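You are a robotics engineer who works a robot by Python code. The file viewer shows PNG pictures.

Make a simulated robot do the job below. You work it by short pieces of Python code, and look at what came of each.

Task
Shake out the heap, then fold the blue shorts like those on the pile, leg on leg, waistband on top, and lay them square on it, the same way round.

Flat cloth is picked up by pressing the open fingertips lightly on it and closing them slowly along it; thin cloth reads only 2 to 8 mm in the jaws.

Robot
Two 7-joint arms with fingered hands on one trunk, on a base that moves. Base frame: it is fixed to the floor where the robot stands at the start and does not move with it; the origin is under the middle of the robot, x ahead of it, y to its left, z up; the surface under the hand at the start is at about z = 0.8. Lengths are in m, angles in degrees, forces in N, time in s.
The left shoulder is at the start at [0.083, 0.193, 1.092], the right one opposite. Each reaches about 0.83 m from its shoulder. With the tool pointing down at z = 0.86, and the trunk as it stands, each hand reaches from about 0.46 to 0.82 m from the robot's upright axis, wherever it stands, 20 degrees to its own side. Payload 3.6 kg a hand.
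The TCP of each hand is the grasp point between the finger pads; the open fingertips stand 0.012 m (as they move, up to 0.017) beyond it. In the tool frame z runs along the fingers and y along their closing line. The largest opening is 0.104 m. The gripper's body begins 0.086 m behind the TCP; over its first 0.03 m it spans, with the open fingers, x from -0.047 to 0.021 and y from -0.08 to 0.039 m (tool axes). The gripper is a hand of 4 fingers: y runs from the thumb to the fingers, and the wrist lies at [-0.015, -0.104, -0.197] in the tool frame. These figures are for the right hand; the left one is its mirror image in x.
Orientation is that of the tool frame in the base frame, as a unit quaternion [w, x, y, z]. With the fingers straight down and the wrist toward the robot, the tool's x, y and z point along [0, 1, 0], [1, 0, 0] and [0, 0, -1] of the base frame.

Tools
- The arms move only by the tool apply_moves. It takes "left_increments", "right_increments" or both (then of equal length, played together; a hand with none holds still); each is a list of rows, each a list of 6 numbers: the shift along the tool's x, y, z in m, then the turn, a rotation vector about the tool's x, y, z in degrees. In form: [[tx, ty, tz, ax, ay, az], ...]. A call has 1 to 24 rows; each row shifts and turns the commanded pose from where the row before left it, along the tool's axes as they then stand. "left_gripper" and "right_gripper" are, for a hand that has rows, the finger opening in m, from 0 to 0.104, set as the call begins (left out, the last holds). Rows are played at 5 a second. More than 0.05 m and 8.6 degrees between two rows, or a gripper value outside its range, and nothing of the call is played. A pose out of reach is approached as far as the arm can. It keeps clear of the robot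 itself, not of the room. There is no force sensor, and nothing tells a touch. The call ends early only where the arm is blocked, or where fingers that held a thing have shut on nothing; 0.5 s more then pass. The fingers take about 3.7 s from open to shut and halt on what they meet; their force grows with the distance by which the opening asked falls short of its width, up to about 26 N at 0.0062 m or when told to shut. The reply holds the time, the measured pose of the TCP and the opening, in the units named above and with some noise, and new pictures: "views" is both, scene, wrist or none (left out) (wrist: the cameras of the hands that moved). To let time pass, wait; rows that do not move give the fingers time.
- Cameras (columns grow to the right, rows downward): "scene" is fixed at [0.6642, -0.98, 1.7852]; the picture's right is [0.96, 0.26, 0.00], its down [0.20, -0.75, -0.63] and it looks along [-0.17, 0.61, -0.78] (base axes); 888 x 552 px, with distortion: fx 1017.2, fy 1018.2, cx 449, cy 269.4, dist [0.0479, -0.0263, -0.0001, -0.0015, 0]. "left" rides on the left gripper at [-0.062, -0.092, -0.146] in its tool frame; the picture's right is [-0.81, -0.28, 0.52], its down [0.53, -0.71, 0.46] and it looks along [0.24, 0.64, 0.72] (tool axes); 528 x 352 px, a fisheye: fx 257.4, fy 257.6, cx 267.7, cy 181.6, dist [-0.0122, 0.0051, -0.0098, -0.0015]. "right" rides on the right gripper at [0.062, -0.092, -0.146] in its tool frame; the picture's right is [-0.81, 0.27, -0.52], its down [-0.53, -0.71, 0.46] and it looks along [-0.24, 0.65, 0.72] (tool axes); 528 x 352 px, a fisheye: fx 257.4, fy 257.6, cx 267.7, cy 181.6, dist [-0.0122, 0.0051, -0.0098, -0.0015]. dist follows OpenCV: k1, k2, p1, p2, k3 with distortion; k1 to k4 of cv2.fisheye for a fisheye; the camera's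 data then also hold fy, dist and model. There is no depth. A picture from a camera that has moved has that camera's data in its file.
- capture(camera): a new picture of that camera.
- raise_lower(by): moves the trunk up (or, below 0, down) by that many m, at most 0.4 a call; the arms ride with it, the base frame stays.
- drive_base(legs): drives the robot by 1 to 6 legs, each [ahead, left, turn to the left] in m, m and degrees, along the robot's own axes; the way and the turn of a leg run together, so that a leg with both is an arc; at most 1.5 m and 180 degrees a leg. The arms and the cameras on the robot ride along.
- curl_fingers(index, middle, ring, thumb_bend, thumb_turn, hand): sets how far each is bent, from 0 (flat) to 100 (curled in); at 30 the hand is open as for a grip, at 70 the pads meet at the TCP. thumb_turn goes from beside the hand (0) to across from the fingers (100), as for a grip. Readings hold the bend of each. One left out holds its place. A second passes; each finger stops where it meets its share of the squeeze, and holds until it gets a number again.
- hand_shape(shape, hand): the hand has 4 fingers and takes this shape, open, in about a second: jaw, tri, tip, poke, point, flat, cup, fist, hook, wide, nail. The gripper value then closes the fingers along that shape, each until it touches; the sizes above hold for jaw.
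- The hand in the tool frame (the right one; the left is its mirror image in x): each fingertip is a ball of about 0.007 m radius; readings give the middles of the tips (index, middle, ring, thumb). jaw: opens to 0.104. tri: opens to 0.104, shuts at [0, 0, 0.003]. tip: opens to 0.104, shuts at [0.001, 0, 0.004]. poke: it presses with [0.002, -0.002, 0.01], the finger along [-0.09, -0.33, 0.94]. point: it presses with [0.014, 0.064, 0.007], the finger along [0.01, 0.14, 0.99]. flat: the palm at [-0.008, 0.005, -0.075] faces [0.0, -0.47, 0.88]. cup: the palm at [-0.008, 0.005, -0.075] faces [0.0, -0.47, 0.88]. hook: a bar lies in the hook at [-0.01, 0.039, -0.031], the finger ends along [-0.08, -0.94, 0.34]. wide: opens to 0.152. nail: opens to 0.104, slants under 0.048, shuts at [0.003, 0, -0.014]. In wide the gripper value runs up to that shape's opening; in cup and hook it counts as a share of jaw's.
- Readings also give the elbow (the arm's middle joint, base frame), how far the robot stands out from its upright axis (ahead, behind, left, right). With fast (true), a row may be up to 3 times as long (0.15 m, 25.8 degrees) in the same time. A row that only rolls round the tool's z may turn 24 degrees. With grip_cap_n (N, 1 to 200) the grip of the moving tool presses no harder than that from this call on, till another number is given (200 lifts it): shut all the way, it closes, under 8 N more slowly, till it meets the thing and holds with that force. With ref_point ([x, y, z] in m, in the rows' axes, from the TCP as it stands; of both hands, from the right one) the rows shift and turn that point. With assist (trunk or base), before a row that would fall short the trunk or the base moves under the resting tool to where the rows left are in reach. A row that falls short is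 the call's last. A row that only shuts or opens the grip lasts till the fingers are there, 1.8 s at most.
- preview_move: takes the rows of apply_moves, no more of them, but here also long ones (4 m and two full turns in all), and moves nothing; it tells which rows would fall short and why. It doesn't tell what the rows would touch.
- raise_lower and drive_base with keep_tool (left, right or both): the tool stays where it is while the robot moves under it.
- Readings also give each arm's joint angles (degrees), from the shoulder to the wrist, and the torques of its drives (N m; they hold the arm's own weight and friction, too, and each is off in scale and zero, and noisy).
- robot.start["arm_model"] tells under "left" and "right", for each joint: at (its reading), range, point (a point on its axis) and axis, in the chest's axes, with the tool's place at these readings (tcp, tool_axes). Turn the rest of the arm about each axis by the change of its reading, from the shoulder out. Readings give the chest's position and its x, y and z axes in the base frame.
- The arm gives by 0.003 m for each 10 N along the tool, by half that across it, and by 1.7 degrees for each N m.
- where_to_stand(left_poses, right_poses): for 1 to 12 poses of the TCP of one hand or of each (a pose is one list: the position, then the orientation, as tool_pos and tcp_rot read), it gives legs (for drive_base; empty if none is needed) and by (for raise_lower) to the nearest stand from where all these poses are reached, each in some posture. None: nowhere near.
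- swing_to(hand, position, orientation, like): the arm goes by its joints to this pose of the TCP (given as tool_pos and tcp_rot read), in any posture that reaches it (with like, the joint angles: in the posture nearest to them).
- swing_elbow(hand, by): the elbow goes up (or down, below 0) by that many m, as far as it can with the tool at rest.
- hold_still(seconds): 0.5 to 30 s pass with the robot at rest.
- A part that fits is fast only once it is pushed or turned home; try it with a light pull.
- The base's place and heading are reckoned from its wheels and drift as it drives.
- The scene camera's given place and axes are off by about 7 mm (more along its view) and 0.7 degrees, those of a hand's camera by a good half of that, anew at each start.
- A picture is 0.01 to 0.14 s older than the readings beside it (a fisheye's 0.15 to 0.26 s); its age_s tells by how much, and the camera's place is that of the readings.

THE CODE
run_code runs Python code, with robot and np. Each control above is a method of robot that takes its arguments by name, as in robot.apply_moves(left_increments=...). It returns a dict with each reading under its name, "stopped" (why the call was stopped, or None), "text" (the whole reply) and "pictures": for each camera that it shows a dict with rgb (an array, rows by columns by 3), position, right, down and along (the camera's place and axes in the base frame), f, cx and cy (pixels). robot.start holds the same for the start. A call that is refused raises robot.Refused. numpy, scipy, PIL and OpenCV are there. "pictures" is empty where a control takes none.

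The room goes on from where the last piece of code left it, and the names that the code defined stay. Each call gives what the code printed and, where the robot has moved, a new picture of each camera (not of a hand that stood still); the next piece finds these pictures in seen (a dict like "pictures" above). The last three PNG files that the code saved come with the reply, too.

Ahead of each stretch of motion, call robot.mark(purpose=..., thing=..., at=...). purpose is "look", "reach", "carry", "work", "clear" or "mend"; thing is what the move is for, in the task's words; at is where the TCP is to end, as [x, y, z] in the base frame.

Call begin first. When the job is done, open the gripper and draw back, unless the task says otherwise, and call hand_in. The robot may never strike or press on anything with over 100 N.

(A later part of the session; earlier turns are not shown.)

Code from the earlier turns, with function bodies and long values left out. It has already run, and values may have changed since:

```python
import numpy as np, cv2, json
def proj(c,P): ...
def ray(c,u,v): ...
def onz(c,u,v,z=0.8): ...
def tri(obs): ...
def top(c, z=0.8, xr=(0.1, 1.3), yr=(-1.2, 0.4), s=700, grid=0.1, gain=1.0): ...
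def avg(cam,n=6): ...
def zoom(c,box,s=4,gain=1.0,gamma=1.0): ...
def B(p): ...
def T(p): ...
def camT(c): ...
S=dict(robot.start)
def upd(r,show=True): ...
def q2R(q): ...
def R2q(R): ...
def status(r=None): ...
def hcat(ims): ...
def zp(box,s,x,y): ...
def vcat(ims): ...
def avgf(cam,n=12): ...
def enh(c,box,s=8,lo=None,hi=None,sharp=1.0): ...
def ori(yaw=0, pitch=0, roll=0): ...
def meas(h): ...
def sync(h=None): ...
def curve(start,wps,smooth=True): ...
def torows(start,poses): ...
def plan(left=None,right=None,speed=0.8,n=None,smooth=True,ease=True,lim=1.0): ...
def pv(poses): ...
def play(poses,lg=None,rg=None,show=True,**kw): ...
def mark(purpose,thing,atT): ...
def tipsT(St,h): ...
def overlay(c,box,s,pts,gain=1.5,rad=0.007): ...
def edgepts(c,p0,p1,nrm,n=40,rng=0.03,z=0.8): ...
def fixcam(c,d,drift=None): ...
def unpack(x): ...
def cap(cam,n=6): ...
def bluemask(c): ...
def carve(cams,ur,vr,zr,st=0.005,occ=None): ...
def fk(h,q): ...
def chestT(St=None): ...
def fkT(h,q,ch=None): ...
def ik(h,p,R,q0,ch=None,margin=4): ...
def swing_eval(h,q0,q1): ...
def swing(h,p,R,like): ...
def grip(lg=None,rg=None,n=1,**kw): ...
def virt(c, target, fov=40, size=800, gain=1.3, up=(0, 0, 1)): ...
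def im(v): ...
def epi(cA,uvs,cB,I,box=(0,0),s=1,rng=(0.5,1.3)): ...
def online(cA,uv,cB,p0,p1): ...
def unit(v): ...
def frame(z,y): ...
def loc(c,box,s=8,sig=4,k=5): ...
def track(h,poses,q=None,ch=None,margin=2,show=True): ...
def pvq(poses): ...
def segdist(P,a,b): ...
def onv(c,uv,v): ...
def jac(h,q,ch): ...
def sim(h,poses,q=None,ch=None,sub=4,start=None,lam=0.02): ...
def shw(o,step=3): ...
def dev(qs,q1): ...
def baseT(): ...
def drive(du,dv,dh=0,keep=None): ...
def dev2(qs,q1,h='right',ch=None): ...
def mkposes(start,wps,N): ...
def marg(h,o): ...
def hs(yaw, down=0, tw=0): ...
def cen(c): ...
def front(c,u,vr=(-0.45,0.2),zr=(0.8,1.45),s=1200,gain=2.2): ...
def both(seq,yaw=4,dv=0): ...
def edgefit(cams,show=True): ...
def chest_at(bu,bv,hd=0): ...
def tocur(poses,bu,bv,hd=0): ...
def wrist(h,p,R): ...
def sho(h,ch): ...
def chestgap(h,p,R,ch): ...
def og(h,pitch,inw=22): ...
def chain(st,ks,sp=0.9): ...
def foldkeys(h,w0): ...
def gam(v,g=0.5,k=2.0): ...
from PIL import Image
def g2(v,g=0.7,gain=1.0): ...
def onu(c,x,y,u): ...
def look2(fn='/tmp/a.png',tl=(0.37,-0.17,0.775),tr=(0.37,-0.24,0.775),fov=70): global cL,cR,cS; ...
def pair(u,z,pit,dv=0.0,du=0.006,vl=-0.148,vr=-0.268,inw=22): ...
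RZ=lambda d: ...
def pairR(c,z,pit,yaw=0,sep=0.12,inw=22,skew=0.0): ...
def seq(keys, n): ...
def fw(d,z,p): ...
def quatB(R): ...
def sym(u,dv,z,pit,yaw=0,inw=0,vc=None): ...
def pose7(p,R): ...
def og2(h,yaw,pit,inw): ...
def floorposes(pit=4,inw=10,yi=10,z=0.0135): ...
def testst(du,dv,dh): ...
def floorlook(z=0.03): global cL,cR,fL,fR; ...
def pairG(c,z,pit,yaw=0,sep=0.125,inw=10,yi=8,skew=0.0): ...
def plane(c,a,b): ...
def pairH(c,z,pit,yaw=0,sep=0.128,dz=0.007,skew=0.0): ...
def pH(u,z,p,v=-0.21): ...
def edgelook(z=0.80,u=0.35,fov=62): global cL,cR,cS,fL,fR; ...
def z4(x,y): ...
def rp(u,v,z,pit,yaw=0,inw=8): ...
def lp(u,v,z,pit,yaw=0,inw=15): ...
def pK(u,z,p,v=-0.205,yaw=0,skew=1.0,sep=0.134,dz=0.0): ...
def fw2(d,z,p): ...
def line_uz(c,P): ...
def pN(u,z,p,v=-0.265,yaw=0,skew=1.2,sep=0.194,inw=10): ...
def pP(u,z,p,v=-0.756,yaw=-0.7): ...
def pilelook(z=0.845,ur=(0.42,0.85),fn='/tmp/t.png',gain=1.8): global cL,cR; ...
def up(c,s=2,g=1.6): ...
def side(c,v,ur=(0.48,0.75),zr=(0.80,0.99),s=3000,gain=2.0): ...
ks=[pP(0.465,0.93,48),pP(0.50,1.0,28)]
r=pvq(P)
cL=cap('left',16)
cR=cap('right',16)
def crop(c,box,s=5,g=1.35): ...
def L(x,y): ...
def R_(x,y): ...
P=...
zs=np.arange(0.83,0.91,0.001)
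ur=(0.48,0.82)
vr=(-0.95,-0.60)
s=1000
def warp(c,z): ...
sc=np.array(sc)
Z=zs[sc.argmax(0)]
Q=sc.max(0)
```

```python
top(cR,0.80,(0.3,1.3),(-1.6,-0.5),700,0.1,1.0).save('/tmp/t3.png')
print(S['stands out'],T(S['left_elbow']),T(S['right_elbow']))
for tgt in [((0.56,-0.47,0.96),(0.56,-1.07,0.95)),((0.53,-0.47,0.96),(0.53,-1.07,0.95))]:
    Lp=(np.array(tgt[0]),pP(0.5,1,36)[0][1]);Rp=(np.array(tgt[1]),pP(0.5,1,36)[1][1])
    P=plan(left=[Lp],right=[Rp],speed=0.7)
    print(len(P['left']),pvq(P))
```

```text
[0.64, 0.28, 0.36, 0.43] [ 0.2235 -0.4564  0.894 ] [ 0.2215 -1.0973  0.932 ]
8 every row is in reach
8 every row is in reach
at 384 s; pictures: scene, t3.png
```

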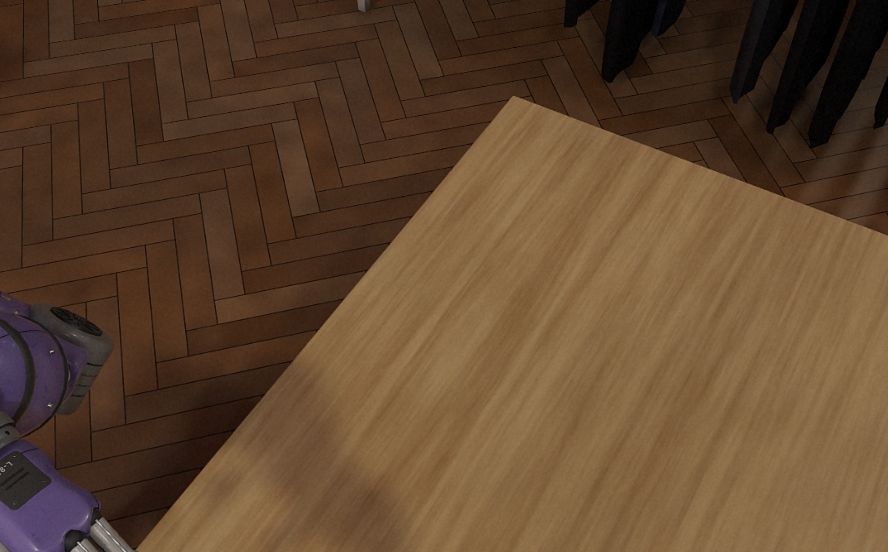

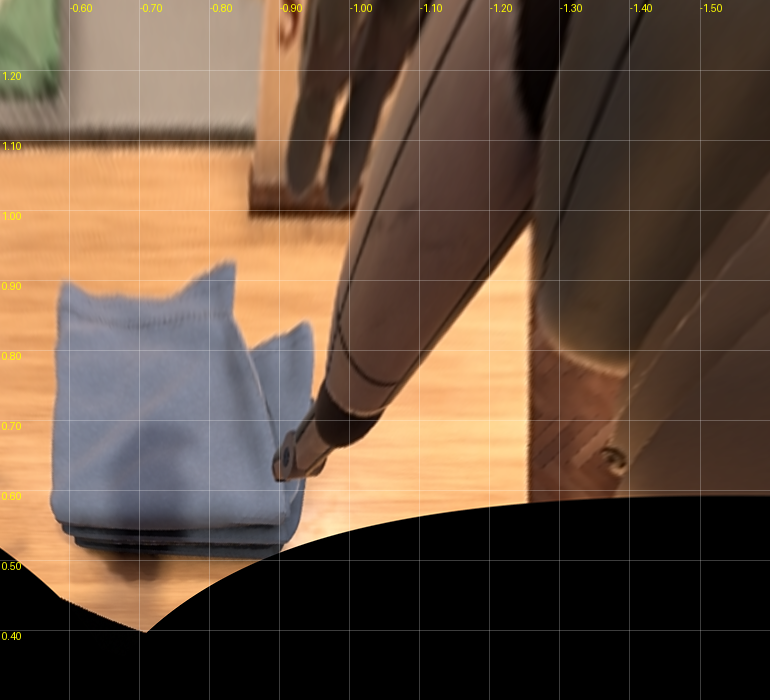

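```python
Lp=(np.array((0.54,-0.47,0.97)),pP(0.5,1,34)[0][1]);Rp=(np.array((0.56,-1.08,0.955)),pP(0.5,1,36)[1][1])
P=plan(left=[Lp],right=[Rp],speed=0.7)
r=pvq(P);print(r)
if 'every row' in r:
    mark('clear','blue shorts',Rp[0])
    play(P,lg=0.1,rg=0.1)
    cL0,cR0=cL,cR
    cL=cap('left',16); cR=cap('right',16)
    for c,n in((cL,'c1'),(cR,'c2')):
        q=proj(c,np.array([[0.5,-0.61,0.80],[0.5,-0.92,0.80],[0.79,-0.61,0.89],[0.79,-0.92,0.89],[0.5,-0.61,0.89],[0.5,-0.92,0.89],[0.79,-0.92,0.8],[0.79,-0.61,0.8]]))
        b=(max(0,int(q[:,0].min())-8),max(0,int(q[:,1].min())-8),min(528,int(q[:,0].max())+8),min(352,int(q[:,1].max())+8))
        print(b);crop(c,b,5,1.6 if n=='c1' else 1.35).save(f'/tmp/{n}.png')
```

```text
every row is in reach
t 385.9 stopped None base [-0.2743, -0.7016, -14.8] chest [-0.2096, -0.7159, 1.1032] trunk [-0.323, 0.214]
  left T pos [ 0.539 -0.471  0.97 ] y [ 0.83 -0.01  0.56] z [ 0.55 -0.18 -0.82] w 0.0959 q [58.8, 40.4, -1.6, 115.3, 38.6, -61.9, 20.5]
  right T pos [ 0.56  -1.081  0.954] y [ 0.81 -0.01  0.59] z [ 0.58  0.17 -0.8 ] w 0.0971 q [59.0, 61.9, -15.2, 106.0, 44.7, -38.2, 31.9]
  err left [-1.2 -0.6  0.2] mm 0.3 deg
  err right [-0.3 -0.7 -0.6] mm 0.1 deg
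(0, 0, 490, 313)
(0, 0, 168, 312)
at 386 s; pictures: scene, right, left, c2.png
```

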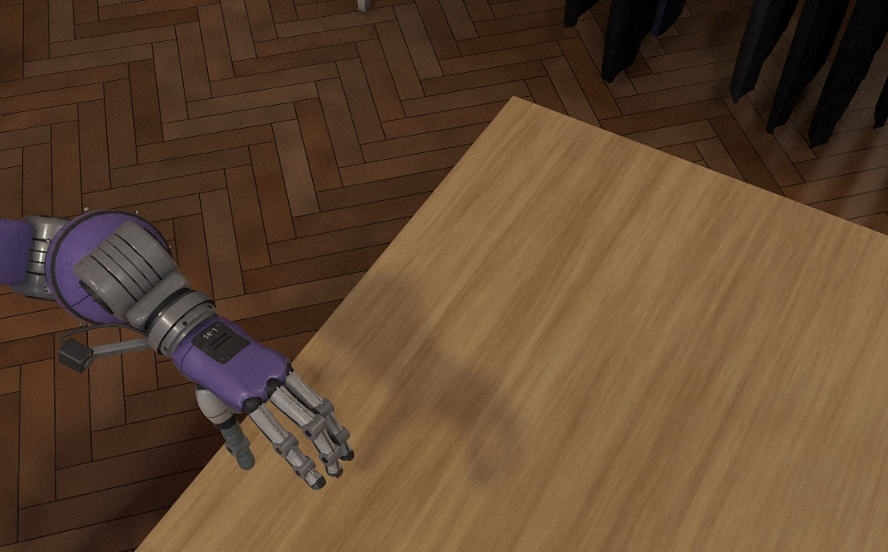

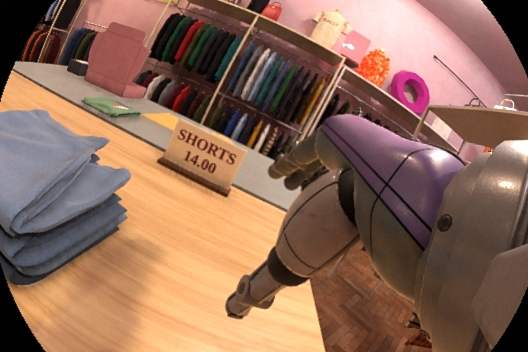

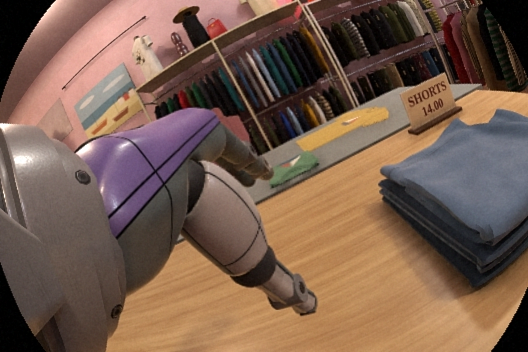

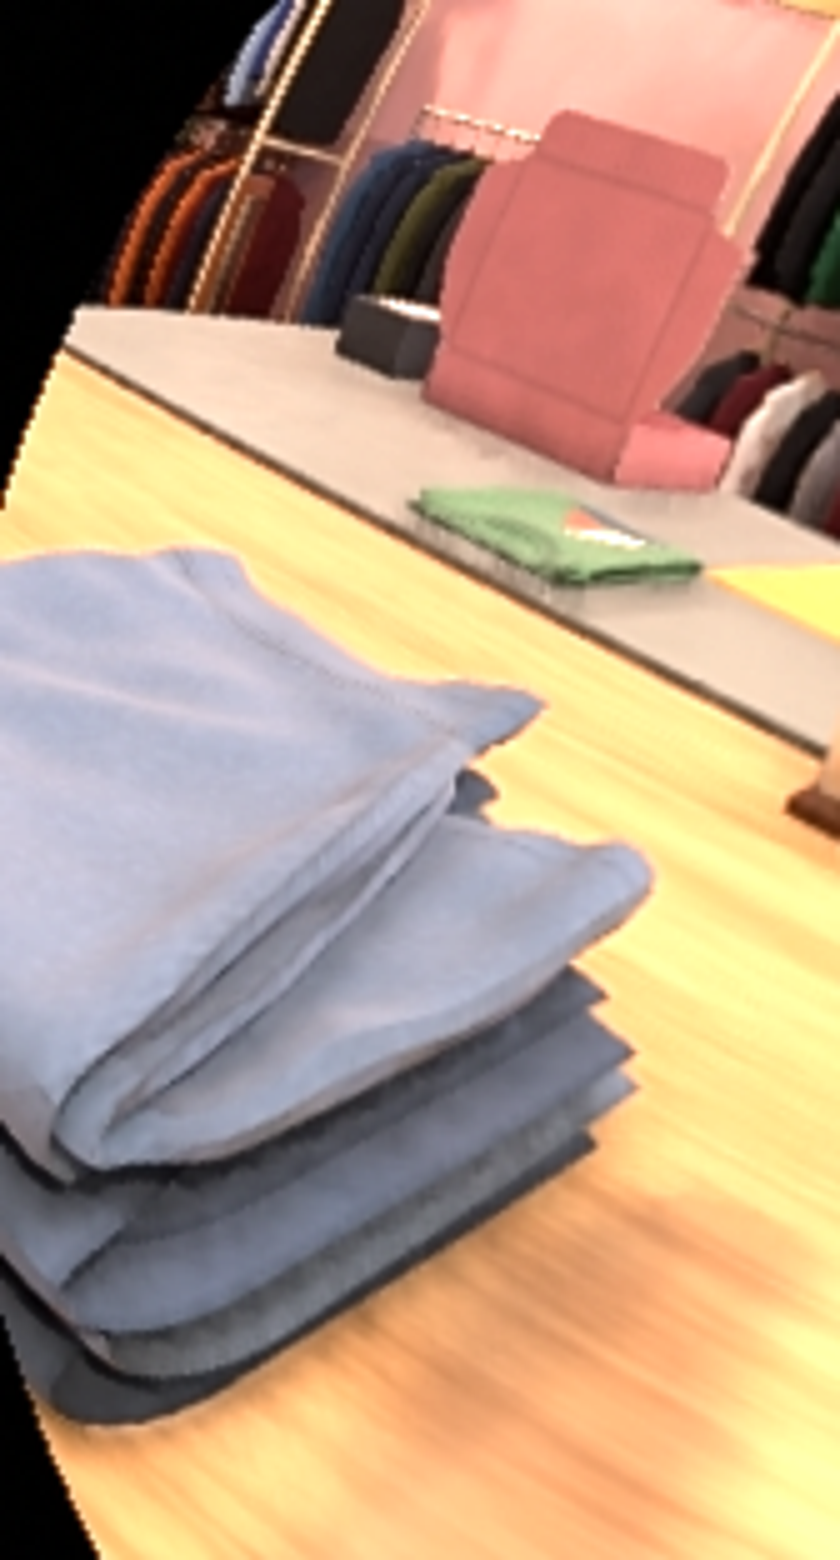

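```python
cL=cap('left',24); cR=cap('right',24)
def cropg(c,box,s,gam,g):
    im=(np.clip((c['rgb'].astype(float)/255*g),0,1)**gam*255).astype(np.uint8)
    return Image.fromarray(im).crop(box).resize(((box[2]-box[0])*s,(box[3]-box[1])*s),Image.BICUBIC)
cropg(cR,(0,100,145,290),7,0.7,1.3).save('/tmp/d2.png')
cropg(cL,(365,100,528,300),7,0.7,1.7).save('/tmp/d1.png')
```

```text
at 386 s; pictures: d2.png, d1.png
```

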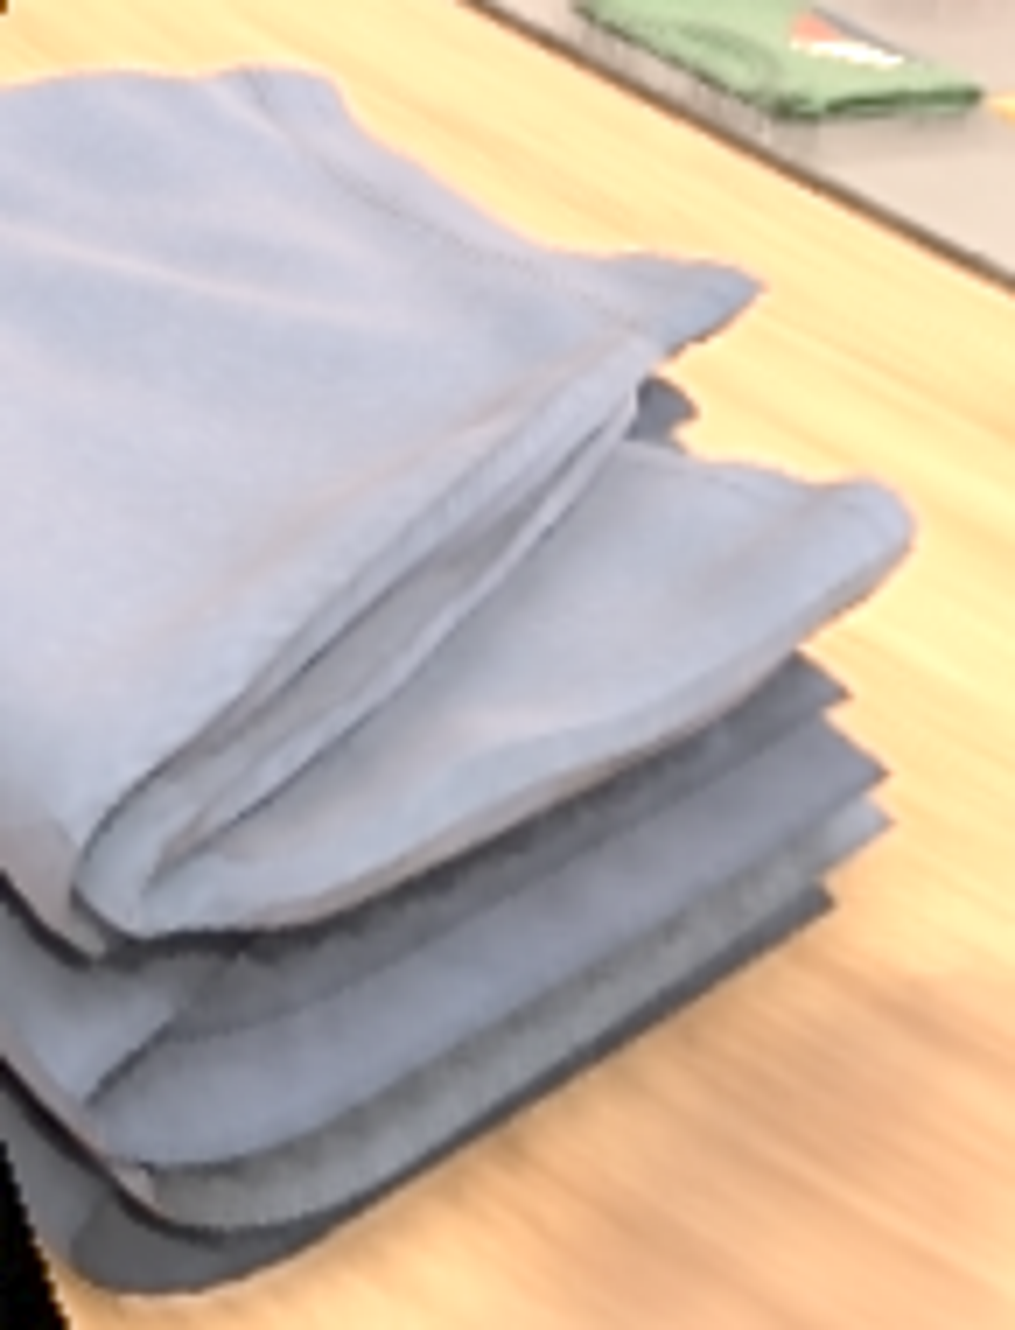

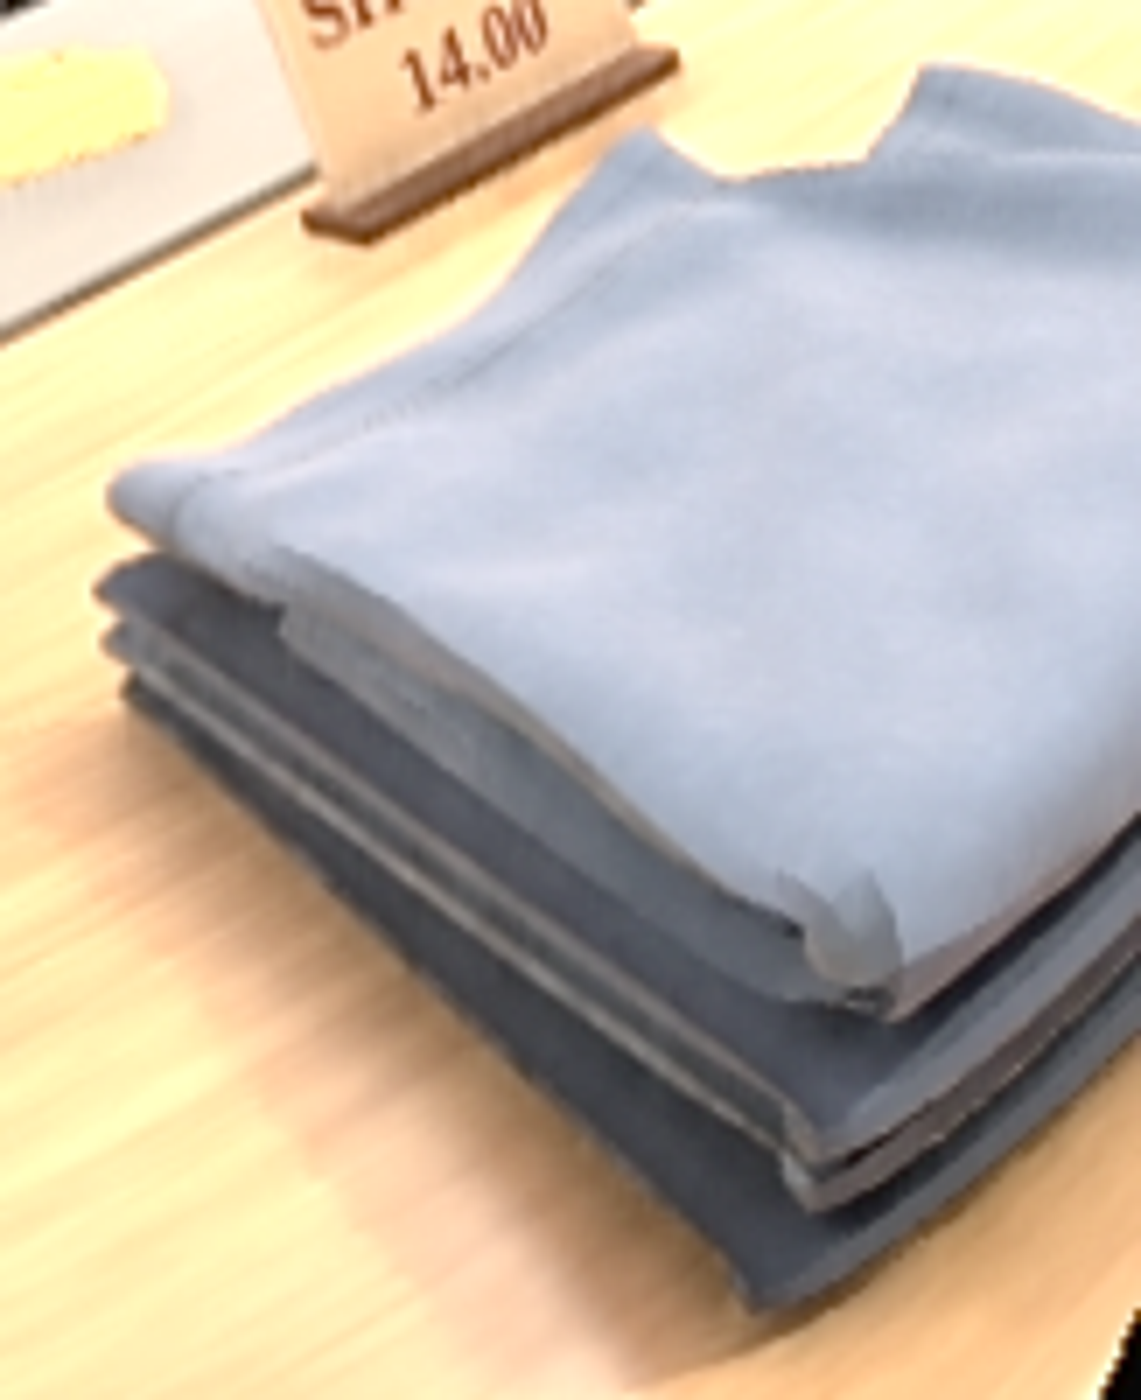

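Request:
hand_in()

```text
Handed in.
```

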